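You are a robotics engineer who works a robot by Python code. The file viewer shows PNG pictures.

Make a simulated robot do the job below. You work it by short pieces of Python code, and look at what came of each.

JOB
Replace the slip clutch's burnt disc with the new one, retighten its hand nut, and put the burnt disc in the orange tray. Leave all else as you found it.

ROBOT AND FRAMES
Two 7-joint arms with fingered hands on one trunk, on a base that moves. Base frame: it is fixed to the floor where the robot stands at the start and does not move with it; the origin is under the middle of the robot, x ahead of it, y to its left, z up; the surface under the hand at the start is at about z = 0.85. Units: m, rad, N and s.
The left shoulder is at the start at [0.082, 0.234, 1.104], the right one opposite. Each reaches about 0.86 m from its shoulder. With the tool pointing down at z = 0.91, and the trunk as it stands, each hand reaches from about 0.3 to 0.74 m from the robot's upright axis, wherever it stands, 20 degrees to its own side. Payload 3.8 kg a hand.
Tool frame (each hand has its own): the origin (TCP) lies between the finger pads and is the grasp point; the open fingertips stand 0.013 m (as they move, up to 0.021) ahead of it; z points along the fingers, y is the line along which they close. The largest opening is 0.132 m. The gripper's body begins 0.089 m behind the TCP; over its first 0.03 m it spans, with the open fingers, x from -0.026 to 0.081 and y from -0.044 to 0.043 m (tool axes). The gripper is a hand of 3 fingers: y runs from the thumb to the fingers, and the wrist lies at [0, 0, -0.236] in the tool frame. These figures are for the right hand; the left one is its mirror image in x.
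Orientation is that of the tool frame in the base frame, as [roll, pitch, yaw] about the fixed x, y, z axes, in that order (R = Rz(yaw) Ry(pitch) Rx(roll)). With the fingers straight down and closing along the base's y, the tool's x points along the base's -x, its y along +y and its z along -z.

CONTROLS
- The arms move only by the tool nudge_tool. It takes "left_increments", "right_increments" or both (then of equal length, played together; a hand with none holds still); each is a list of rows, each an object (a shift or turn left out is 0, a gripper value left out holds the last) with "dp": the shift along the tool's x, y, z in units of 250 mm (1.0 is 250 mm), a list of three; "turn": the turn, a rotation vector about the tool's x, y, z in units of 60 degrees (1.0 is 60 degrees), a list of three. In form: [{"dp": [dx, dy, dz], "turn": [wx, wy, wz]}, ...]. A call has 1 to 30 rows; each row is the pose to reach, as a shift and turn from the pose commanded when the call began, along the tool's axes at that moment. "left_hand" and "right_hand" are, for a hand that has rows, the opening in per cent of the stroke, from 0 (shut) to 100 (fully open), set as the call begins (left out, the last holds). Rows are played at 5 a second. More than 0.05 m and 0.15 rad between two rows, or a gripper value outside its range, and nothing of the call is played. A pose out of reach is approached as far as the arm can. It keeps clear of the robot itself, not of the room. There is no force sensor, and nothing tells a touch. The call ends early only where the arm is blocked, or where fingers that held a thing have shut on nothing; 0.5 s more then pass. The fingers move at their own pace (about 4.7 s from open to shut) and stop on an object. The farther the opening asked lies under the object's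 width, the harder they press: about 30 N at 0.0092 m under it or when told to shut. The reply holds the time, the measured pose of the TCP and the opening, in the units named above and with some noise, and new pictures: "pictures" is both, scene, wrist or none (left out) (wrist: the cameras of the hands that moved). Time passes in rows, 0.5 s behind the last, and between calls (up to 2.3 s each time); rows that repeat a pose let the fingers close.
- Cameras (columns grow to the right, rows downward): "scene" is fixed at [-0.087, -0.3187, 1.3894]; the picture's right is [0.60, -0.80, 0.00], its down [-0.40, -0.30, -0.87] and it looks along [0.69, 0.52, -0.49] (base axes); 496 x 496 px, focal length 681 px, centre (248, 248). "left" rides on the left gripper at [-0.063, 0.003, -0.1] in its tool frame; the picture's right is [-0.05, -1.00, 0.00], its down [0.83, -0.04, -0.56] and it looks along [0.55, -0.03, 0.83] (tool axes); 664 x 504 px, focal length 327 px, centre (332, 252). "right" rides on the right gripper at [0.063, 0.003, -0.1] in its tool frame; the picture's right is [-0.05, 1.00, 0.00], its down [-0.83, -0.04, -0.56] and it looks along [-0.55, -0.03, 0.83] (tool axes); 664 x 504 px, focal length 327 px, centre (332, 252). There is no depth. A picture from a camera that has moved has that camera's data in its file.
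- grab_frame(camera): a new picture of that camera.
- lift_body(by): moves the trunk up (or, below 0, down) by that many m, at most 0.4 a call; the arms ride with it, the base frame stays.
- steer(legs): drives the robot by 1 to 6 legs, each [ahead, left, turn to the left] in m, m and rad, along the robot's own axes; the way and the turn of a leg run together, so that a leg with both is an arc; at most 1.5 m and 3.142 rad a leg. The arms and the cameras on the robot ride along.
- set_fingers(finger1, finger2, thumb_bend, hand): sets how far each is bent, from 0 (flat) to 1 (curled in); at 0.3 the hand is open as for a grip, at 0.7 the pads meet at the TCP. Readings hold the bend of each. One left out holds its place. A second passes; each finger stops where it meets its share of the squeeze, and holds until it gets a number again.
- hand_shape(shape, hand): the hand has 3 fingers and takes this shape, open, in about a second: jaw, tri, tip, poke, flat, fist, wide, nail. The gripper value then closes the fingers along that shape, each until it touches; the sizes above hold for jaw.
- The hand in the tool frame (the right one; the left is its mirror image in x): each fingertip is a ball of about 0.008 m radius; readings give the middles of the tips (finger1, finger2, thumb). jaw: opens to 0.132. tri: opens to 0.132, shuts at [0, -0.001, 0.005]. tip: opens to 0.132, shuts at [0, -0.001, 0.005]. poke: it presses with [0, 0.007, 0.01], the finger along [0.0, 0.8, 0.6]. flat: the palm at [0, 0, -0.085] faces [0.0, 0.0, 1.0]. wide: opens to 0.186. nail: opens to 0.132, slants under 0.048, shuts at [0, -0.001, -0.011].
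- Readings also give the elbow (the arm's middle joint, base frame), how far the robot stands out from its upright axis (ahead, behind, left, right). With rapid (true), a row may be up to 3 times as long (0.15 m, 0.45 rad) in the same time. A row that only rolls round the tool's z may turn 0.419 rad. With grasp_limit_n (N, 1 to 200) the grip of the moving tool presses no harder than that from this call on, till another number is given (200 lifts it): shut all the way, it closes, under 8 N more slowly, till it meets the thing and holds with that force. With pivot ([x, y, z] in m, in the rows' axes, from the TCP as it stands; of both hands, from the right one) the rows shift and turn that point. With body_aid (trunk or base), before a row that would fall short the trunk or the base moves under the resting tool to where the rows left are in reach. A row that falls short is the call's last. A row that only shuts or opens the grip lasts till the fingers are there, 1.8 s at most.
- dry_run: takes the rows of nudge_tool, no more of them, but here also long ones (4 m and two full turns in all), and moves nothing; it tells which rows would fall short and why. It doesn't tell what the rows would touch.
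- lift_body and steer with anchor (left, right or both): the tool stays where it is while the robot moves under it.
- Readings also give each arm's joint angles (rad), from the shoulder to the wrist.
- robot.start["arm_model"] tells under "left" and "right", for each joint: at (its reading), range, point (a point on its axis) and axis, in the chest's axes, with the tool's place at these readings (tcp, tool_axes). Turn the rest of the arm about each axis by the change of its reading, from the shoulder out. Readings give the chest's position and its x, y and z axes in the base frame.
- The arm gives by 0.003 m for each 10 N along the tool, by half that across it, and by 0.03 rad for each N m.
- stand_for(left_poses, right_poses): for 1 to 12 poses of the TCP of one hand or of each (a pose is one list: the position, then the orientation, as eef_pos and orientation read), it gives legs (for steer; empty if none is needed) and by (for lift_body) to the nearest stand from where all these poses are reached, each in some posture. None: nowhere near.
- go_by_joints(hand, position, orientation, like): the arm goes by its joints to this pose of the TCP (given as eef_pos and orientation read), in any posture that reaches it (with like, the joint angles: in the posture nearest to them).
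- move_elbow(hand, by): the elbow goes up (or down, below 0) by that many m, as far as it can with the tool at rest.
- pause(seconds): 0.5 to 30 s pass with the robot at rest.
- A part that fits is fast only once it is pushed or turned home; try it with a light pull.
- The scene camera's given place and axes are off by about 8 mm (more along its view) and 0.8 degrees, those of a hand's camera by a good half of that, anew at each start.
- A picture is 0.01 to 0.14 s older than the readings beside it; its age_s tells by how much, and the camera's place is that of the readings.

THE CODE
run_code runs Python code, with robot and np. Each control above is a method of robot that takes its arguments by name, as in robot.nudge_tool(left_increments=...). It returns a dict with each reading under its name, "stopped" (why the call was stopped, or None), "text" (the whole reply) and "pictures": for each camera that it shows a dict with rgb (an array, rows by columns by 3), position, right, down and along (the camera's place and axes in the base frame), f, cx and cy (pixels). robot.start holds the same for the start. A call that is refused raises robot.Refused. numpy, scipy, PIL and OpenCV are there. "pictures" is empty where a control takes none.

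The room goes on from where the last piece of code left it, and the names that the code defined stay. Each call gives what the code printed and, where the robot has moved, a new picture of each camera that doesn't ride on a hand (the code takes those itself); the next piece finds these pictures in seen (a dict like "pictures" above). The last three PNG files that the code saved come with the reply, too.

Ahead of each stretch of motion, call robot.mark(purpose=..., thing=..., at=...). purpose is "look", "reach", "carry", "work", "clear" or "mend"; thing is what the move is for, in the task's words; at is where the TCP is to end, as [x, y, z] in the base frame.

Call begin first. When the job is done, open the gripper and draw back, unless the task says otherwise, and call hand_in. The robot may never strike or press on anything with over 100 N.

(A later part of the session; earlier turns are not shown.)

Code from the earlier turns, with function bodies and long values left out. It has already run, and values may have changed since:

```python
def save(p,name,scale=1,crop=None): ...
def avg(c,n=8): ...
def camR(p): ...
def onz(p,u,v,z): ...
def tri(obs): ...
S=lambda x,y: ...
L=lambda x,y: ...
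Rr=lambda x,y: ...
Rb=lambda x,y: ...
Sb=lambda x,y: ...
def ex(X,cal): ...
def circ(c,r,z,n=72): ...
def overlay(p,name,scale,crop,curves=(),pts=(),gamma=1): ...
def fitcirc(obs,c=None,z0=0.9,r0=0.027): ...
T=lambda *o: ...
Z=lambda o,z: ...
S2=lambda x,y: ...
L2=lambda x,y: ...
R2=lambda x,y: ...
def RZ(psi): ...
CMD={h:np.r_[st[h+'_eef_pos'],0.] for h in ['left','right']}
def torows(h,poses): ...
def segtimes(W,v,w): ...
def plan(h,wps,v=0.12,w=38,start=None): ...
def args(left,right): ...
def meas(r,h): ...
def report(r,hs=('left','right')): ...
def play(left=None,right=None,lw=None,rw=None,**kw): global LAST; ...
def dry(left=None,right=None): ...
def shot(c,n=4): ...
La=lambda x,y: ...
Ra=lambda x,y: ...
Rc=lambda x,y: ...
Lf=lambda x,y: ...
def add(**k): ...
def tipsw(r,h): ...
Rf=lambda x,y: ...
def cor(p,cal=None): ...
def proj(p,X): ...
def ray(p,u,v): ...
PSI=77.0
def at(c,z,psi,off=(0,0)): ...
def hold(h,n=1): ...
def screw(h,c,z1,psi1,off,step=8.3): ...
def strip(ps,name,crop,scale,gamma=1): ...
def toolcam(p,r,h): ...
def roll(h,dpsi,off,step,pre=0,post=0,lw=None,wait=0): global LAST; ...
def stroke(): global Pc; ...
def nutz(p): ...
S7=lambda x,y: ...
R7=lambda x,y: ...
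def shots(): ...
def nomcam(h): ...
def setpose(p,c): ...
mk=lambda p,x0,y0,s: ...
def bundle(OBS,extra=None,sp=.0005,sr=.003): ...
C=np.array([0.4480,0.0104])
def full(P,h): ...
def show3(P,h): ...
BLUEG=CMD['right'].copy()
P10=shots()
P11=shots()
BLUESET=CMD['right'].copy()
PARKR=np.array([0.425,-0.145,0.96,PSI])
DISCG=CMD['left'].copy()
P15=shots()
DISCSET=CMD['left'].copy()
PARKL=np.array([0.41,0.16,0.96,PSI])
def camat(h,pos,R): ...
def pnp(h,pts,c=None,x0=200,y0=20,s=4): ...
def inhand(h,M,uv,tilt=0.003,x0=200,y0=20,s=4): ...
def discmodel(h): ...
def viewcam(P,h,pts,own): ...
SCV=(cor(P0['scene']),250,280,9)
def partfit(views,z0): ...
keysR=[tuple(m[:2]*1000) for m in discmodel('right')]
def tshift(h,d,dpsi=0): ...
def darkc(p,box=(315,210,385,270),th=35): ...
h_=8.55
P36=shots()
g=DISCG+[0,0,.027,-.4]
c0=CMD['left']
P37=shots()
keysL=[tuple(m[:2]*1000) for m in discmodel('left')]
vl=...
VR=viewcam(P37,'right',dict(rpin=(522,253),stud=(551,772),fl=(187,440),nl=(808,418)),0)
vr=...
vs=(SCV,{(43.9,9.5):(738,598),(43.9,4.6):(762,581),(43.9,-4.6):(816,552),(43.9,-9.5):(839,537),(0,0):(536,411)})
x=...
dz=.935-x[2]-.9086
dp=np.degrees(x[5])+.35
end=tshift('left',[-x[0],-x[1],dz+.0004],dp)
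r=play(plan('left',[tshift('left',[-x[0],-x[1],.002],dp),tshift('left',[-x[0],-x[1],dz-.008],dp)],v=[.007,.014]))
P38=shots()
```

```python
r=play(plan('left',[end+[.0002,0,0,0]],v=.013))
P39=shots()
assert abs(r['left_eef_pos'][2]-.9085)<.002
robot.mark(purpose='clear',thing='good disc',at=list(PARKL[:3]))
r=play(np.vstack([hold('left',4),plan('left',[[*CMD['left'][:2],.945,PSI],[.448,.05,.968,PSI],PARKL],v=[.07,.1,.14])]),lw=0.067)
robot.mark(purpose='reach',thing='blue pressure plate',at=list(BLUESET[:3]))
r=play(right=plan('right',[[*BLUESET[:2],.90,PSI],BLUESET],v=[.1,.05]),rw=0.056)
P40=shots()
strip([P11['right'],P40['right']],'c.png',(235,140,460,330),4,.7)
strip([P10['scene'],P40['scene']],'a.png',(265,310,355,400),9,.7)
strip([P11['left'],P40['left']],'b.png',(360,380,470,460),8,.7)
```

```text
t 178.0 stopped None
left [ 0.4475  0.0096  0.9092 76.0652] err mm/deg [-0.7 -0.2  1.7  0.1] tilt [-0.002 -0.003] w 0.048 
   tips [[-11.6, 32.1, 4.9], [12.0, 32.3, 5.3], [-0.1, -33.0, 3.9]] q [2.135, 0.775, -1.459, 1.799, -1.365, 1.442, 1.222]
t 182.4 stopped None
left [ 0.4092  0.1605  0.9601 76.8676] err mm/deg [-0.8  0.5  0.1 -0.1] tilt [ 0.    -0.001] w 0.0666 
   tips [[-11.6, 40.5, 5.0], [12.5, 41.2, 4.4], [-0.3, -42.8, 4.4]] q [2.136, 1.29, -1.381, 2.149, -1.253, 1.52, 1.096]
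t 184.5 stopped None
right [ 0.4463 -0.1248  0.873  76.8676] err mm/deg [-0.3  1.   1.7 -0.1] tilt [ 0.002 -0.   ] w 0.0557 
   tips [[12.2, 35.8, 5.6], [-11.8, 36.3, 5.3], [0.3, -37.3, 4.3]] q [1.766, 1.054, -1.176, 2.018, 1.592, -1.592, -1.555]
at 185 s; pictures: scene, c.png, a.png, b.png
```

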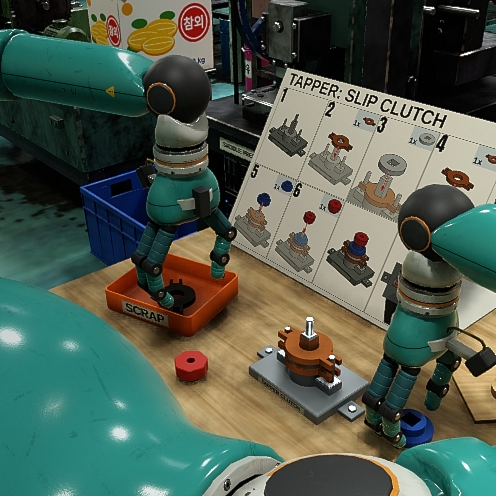

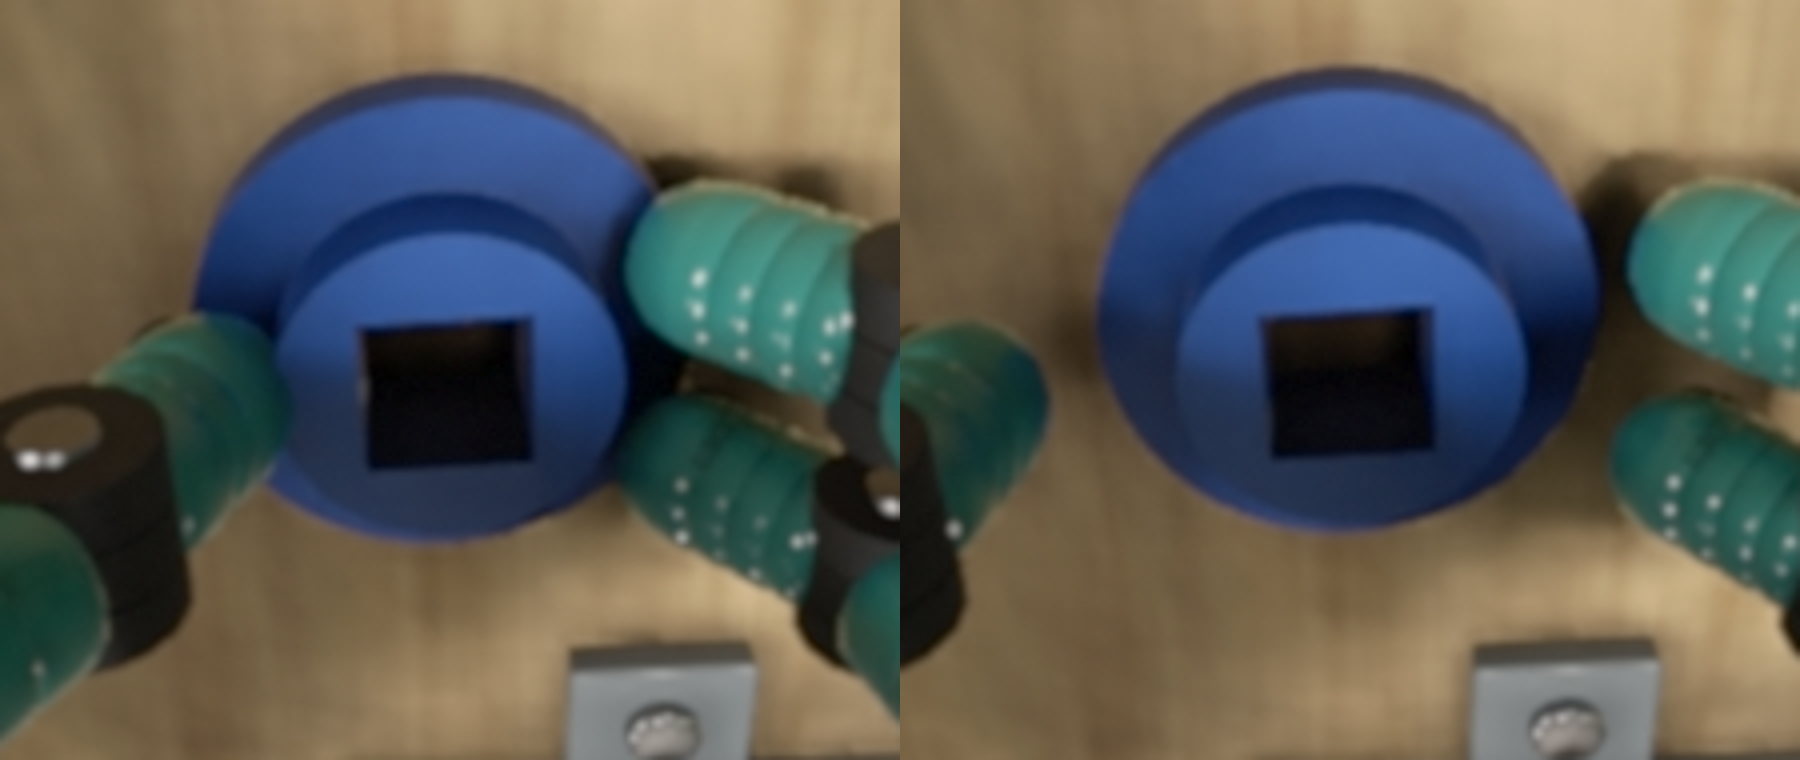

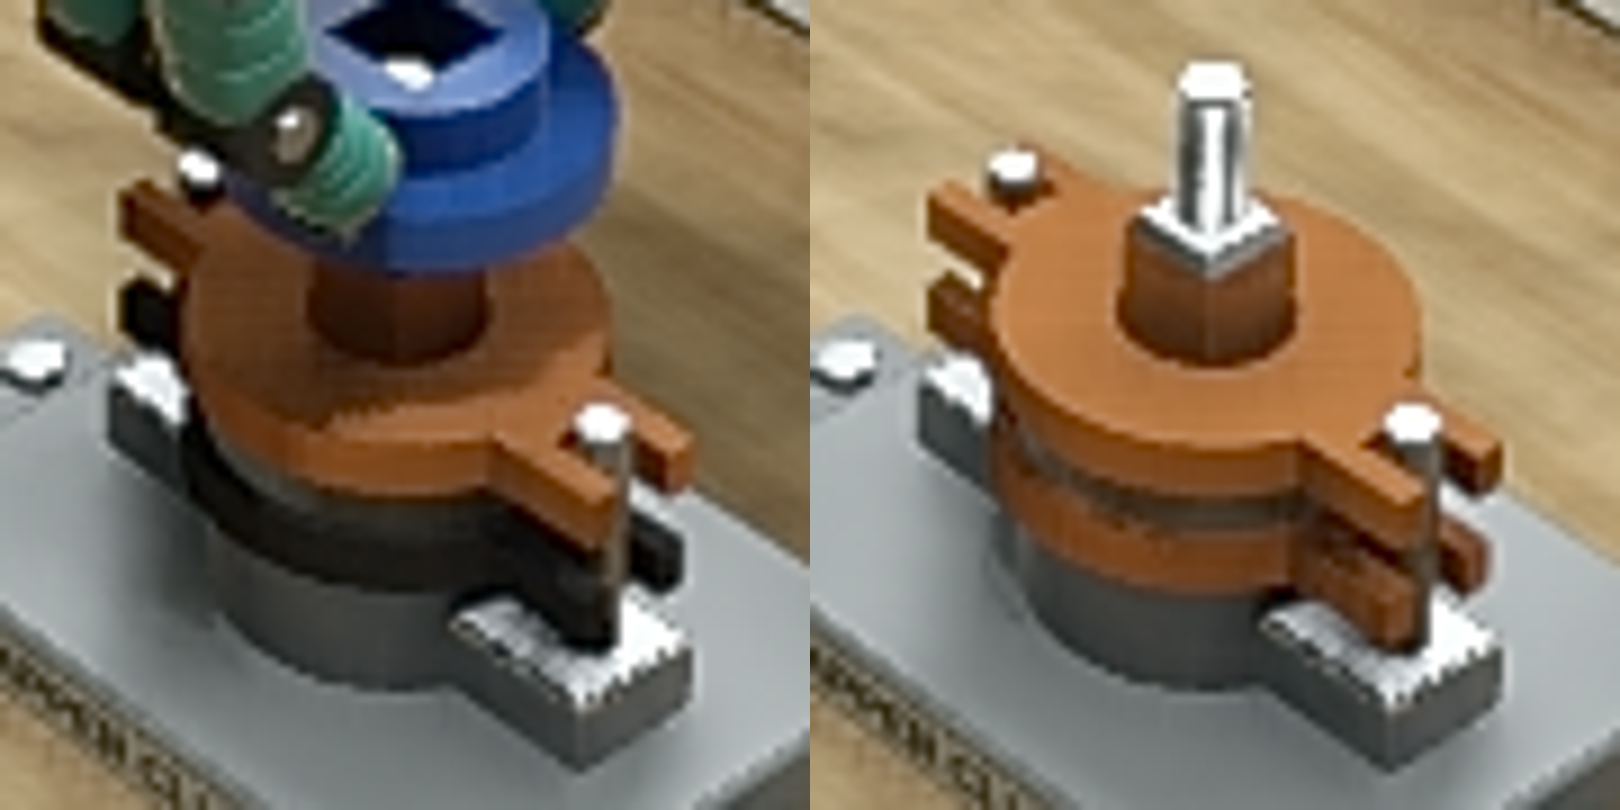

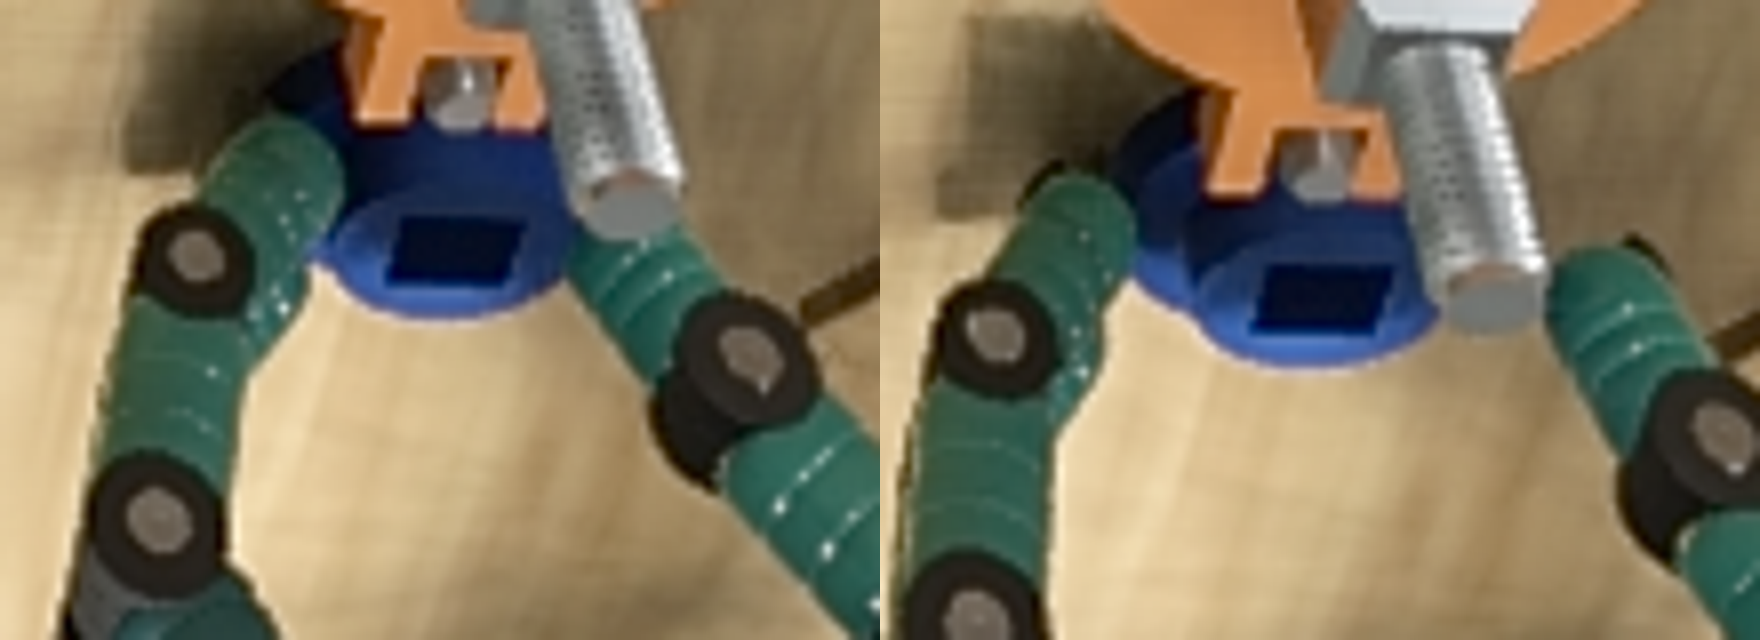

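```python
g=tshift('right',[0,0,.0019])
robot.mark(purpose='reach',thing='blue pressure plate',at=list(g[:3]))
r=play(right=np.array([g]*6),rw=0,grasp_limit_n=15)
P41=shots()
strip([P11['right'],P41['right']],'c.png',(235,140,460,330),4,.7)
```

```text
t 186.0 stopped None
right [ 0.4468 -0.1256  0.8708 76.8676] err mm/deg [ 0.2  0.2  1.4 -0.1] tilt [-0.001  0.   ] w 0.0326 
   tips [[12.3, 25.4, 5.2], [-12.0, 24.9, 5.3], [-0.5, -23.5, 3.6]] q [1.763, 1.054, -1.176, 2.018, 1.588, -1.59, -1.553]
at 186 s; pictures: scene, c.png
```

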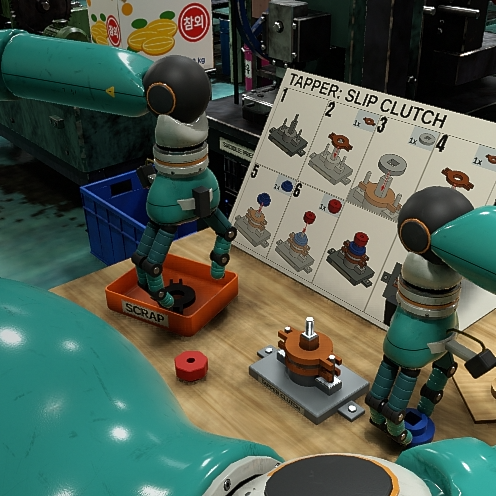

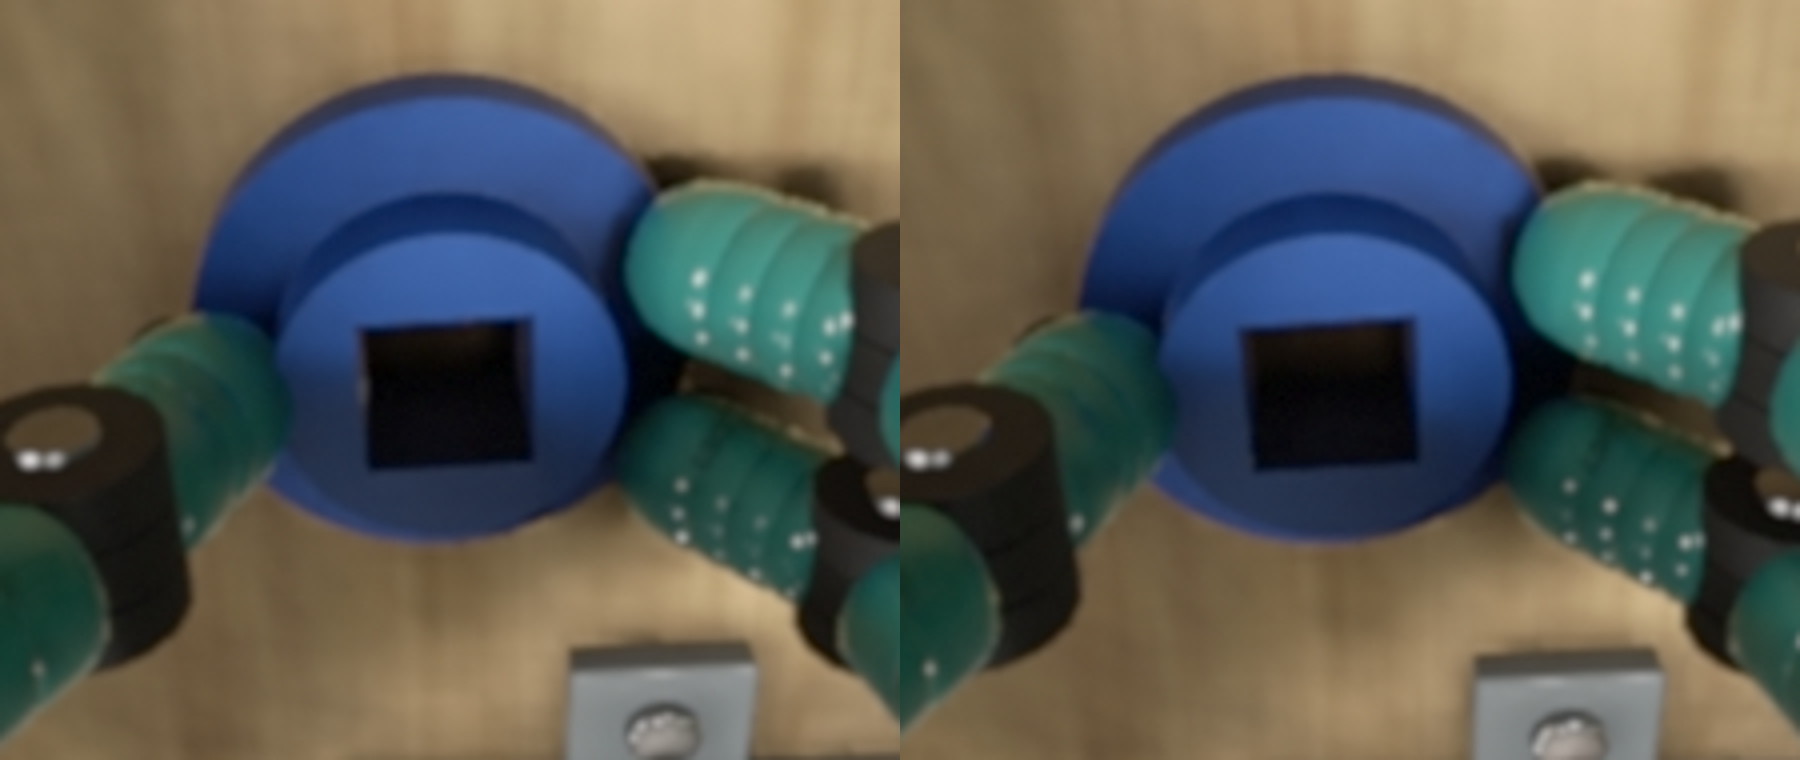

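```python
g=BLUEG+np.r_[RZ(PSI)@[0,.0013,0],-.3];g[2]=.947;c0=CMD['right']
robot.mark(purpose='carry',thing='blue pressure plate',at=[*g[:2],.929])
r=play(right=plan('right',[[*c0[:2],.878,PSI]],v=.025))
d=darkc(shot('right'))-darkc(P41['right']);print(d)
assert abs(r['right_width']-.0326)<.0015
r=play(right=plan('right',[[*c0[:2],.90,PSI],[.447,-.10,.95,PSI],[.449,-.025,.984,PSI],[*g[:2],.982,g[3]],[*g[:2],.969,g[3]],g],v=[.06,.10,.11,.07,.04,.03]))
P42=shots();show3(P42,'right')
```

```text
t 187.3 stopped None
right [ 0.446  -0.1261  0.879  76.8103] err mm/deg [-0.6 -0.3  1.  -0.2] tilt [-0.     0.001] w 0.0326 
   tips [[12.3, 25.4, 5.2], [-12.0, 24.9, 5.3], [-0.5, -23.5, 3.6]] q [1.775, 1.059, -1.166, 2.018, 1.604, -1.602, -1.553]
[ -0.9343  -0.7346 -78.    ]
t 191.5 stopped None
right [ 0.4479  0.0088  0.9467 76.8103] err mm/deg [-0.5 -1.  -0.3  0.1] tilt [-0.     0.001] w 0.0326 
   tips [[12.3, 25.4, 5.2], [-12.0, 24.9, 5.3], [-0.5, -23.5, 3.6]] q [2.028, 0.688, -1.173, 1.731, 1.703, -1.7, -1.407]
at 192 s; pictures: scene, a.png, b.png, c.png
```

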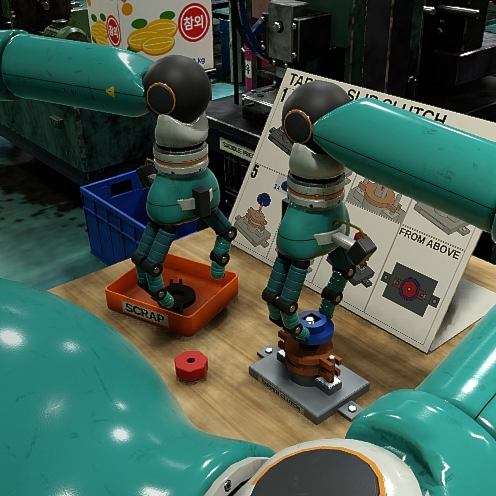

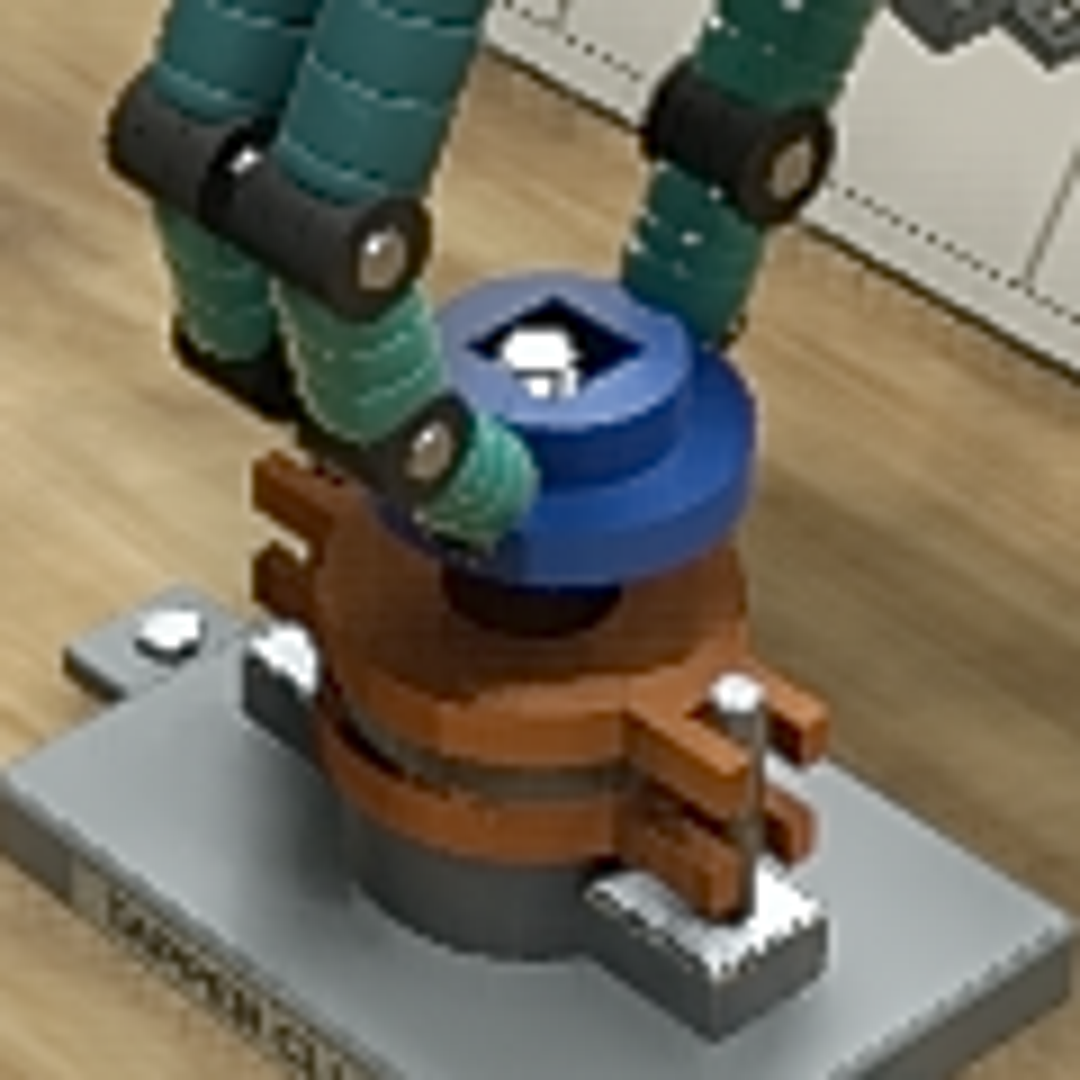

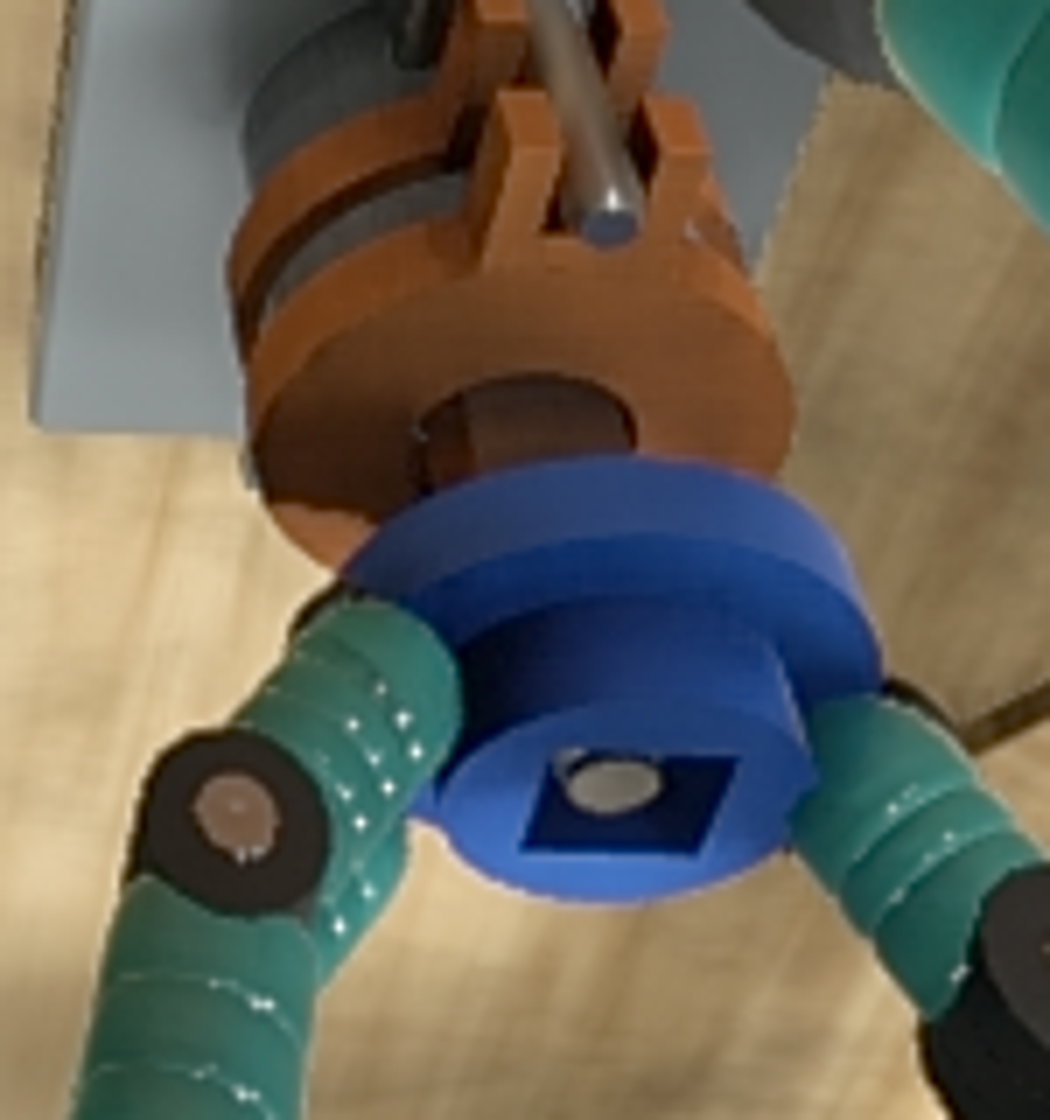

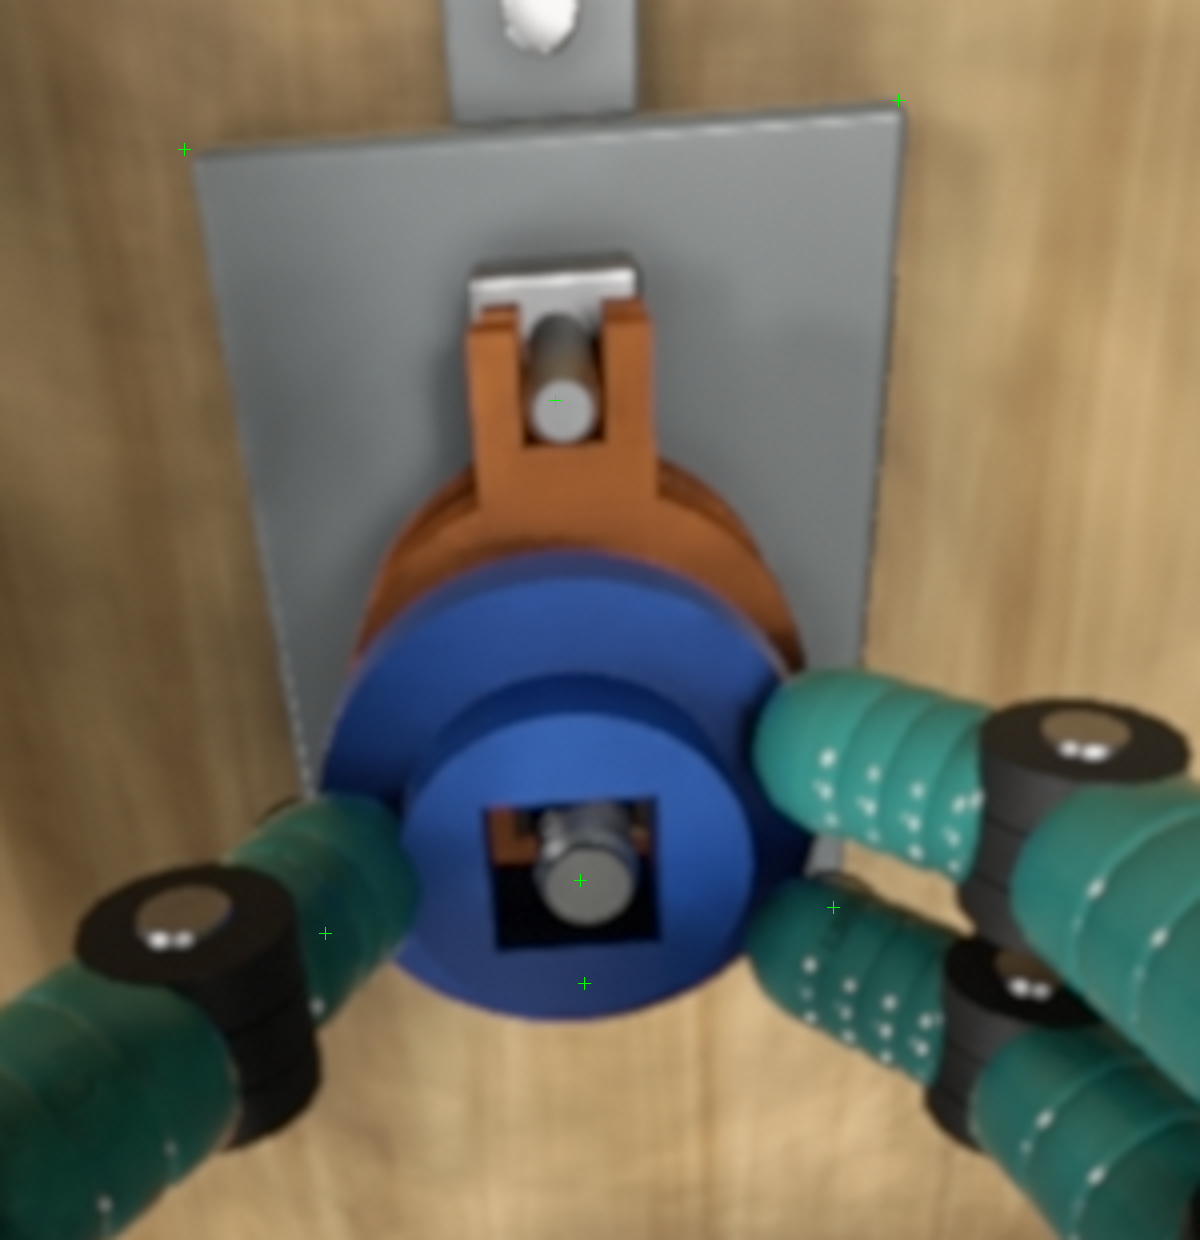

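```python
VL=viewcam(P42,'left',dict(lpin=(610,227),stud=(614,786),nr=(29,432)),0)
vl=(VL,{(-h_,h_):(551,748),(-h_,-h_):(742,754),(h_,h_):(519,853),(h_,-h_):(701,858)})
vr=(viewcam(P42,'right',dict(rpin=(563,410),stud=(587,885),fr=(190,160),nr=(905,113)),1),{(h_,-h_):(481,808),(h_,h_):(659,797),(-h_,-h_):(494,952),(-h_,h_):(661,941)})
vs=(SCV,{(-h_,h_):(465,346),(h_,-h_):(648,349),(-h_,-h_):(555,294)})
for v in ([vl,vr],[vs,vr],[vl,vr,vs]): x=partfit(v,.945)
```

```text
true-cmd mm [-0.1 -1.3 -0.5] rot deg [-0.02 -0.02  0.11] res [-0.3 -0.1  0.1  0.1  0.3 -0. ]
true-cmd mm [ 0.7 -0.6  0.2] rot deg [-0.14  0.03  0.07] res [-0.2 -0.1  0.1  0.5  0.7 -0.2 -0.6 -0.3]
part off axis (tool axes) mm [ 1.28 -1.42] top z 0.9461 rot deg [ 0.21  1.69 -0.84] rms 0.45
part off axis (tool axes) mm [ 1.09 -1.42] top z 0.9458 rot deg [ 0.57  1.99 -0.53] rms 0.43
part off axis (tool axes) mm [ 1.28 -1.43] top z 0.9461 rot deg [ 0.24  1.62 -0.84] rms 0.41
at 192 s; pictures: none, as the robot has not moved
```

```python
r=play(right=plan('right',[tshift('right',[-.001,.0012,.002],-.5),tshift('right',[-.001,.0012,.007],-.5)],v=[.006,.009]))
P43=shots();show3(P43,'right')
```

```text
t 193.2 stopped None
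right [ 0.4476  0.0114  0.9409 76.4666] err mm/deg [0.2 0.3 0.9 0.3] tilt [ 0.001 -0.001] w 0.0327 
   tips [[12.3, 25.4, 5.2], [-12.0, 24.9, 5.3], [-0.5, -23.5, 3.6]] q [2.018, 0.681, -1.178, 1.738, 1.691, -1.691, -1.391]
at 193 s; pictures: scene, a.png, b.png, c.png
```

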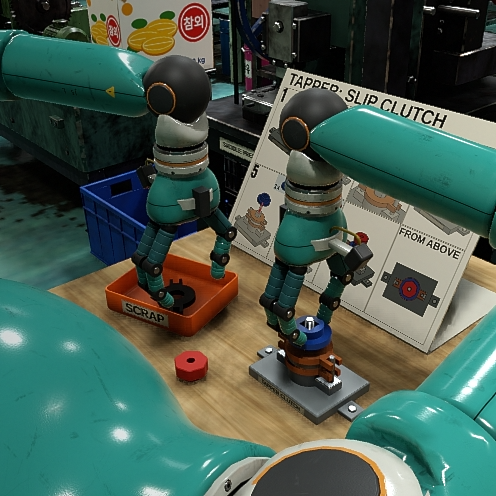

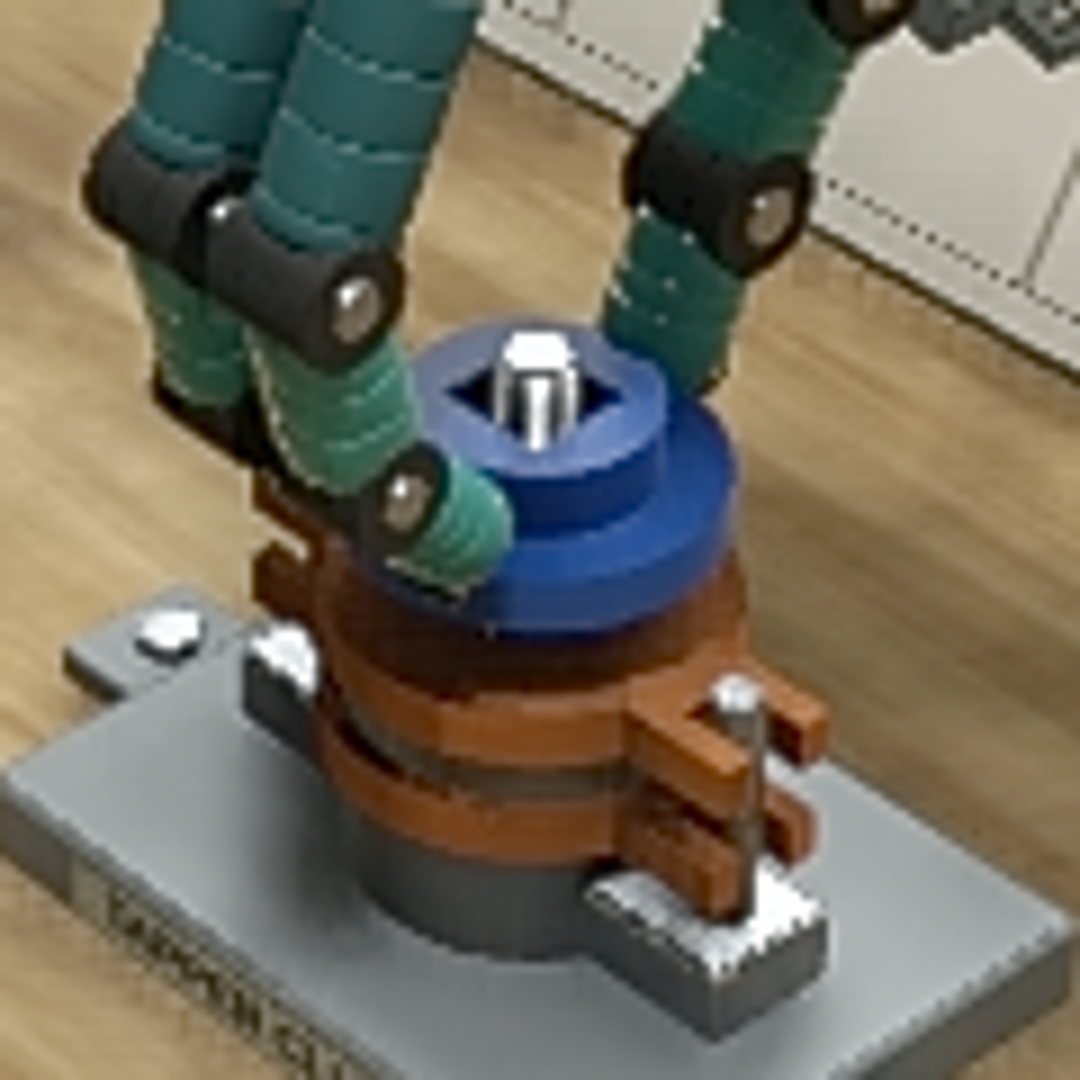

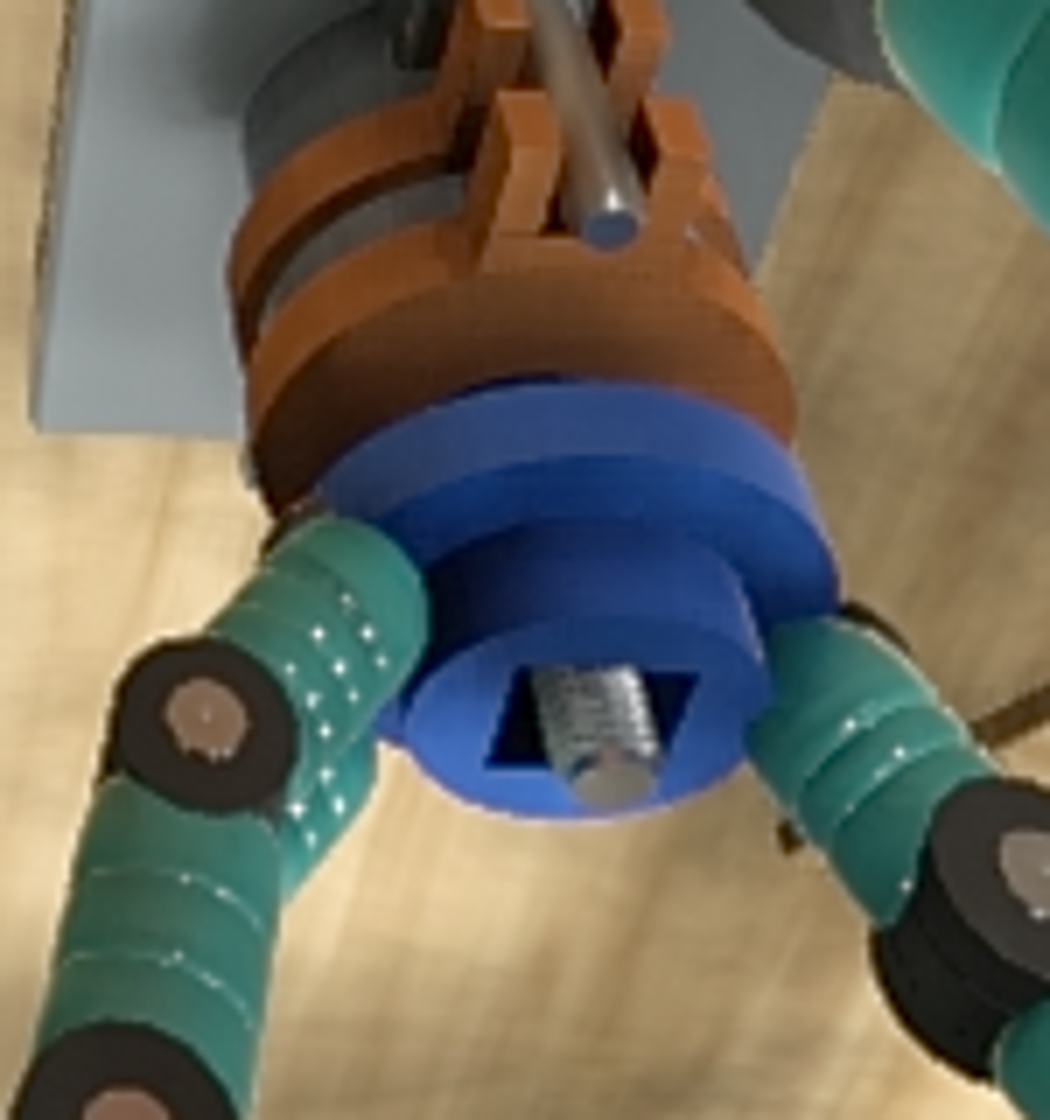

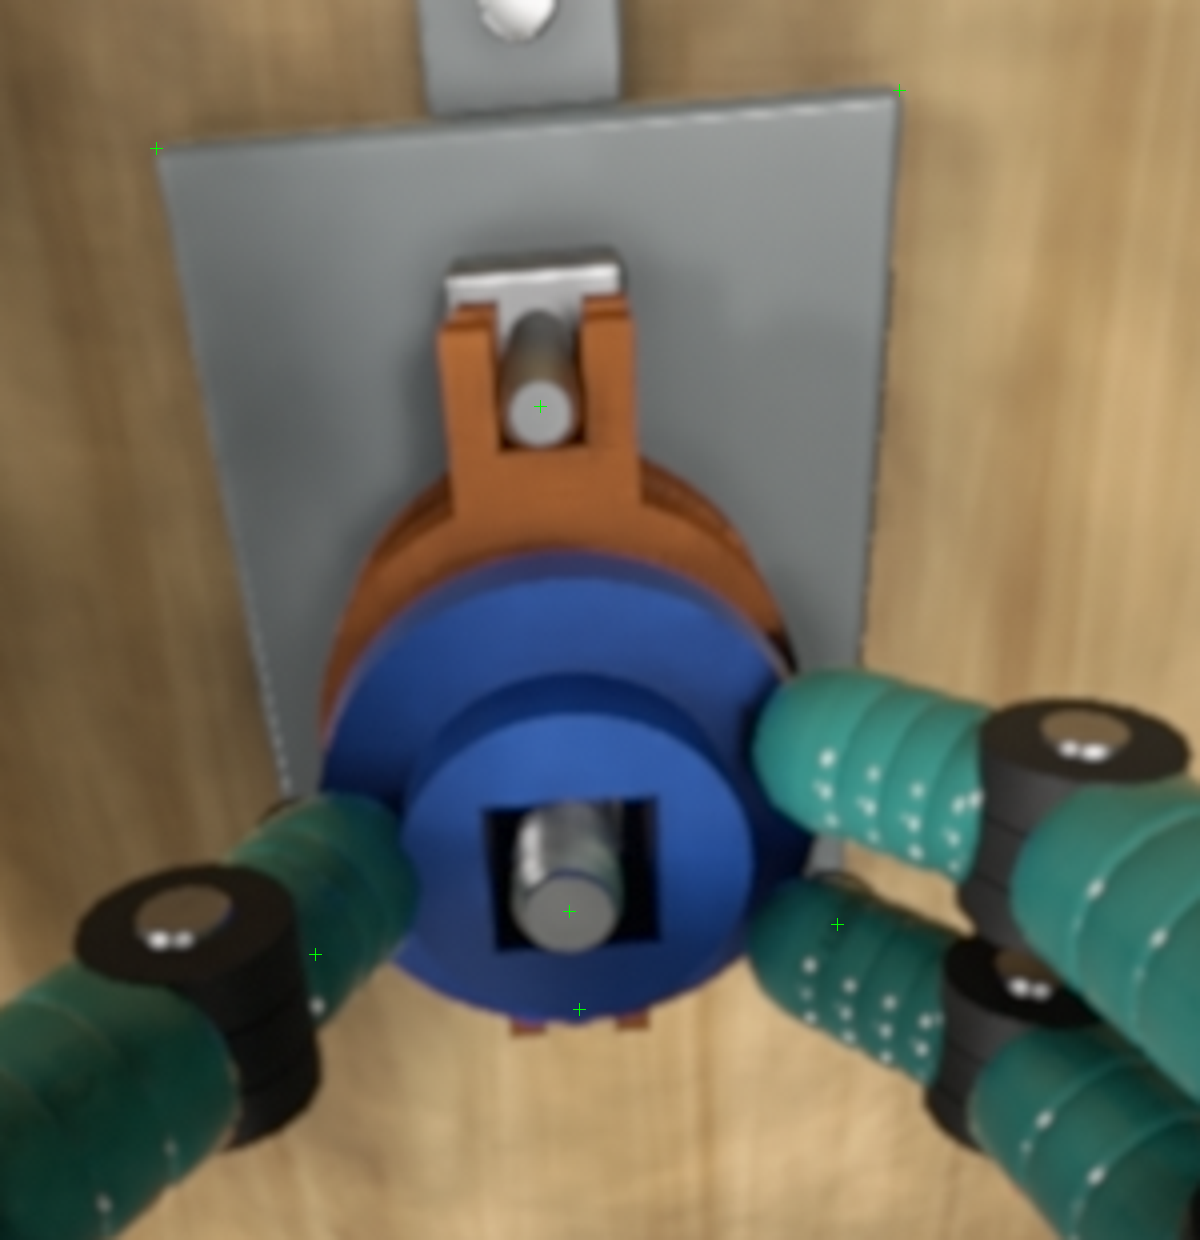

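```python
vl=(VL,{(-h_,h_):(517,663),(-h_,-h_):(703,671),(h_,h_):(483,767)})
vr=(viewcam(P43,'right',dict(rpin=(540,413),stud=(567,915),fr=(153,154),nr=(902,98)),1),vr[1])
x=partfit([vl,vr],.94);dz=.94-x[2]-.9266
r=play(right=plan('right',[tshift('right',[-x[0]*.6,-x[1]*.6,dz+.0005])],v=.012))
P44=shots();show3(P44,'right')
```

```text
true-cmd mm [-0.   0.1 -0.4] rot deg [-0.14  0.    0.12] res [-0.2 -0.2  0.2  0.7  0.9 -0.3 -0.9 -0.4]
part off axis (tool axes) mm [0.   0.62] top z 0.9389 rot deg [ 0.7   1.75 -0.02] rms 0.55
t 195.1 stopped None
right [ 0.4474  0.0108  0.9291 76.4665] err mm/deg [-0.4 -0.2  1.9  0.3] tilt [-0.001 -0.001] w 0.0327 
   tips [[12.3, 25.4, 5.2], [-12.0, 24.9, 5.3], [-0.5, -23.5, 3.6]] q [1.997, 0.677, -1.189, 1.745, 1.672, -1.676, -1.391]
at 195 s; pictures: scene, a.png, b.png, c.png
```

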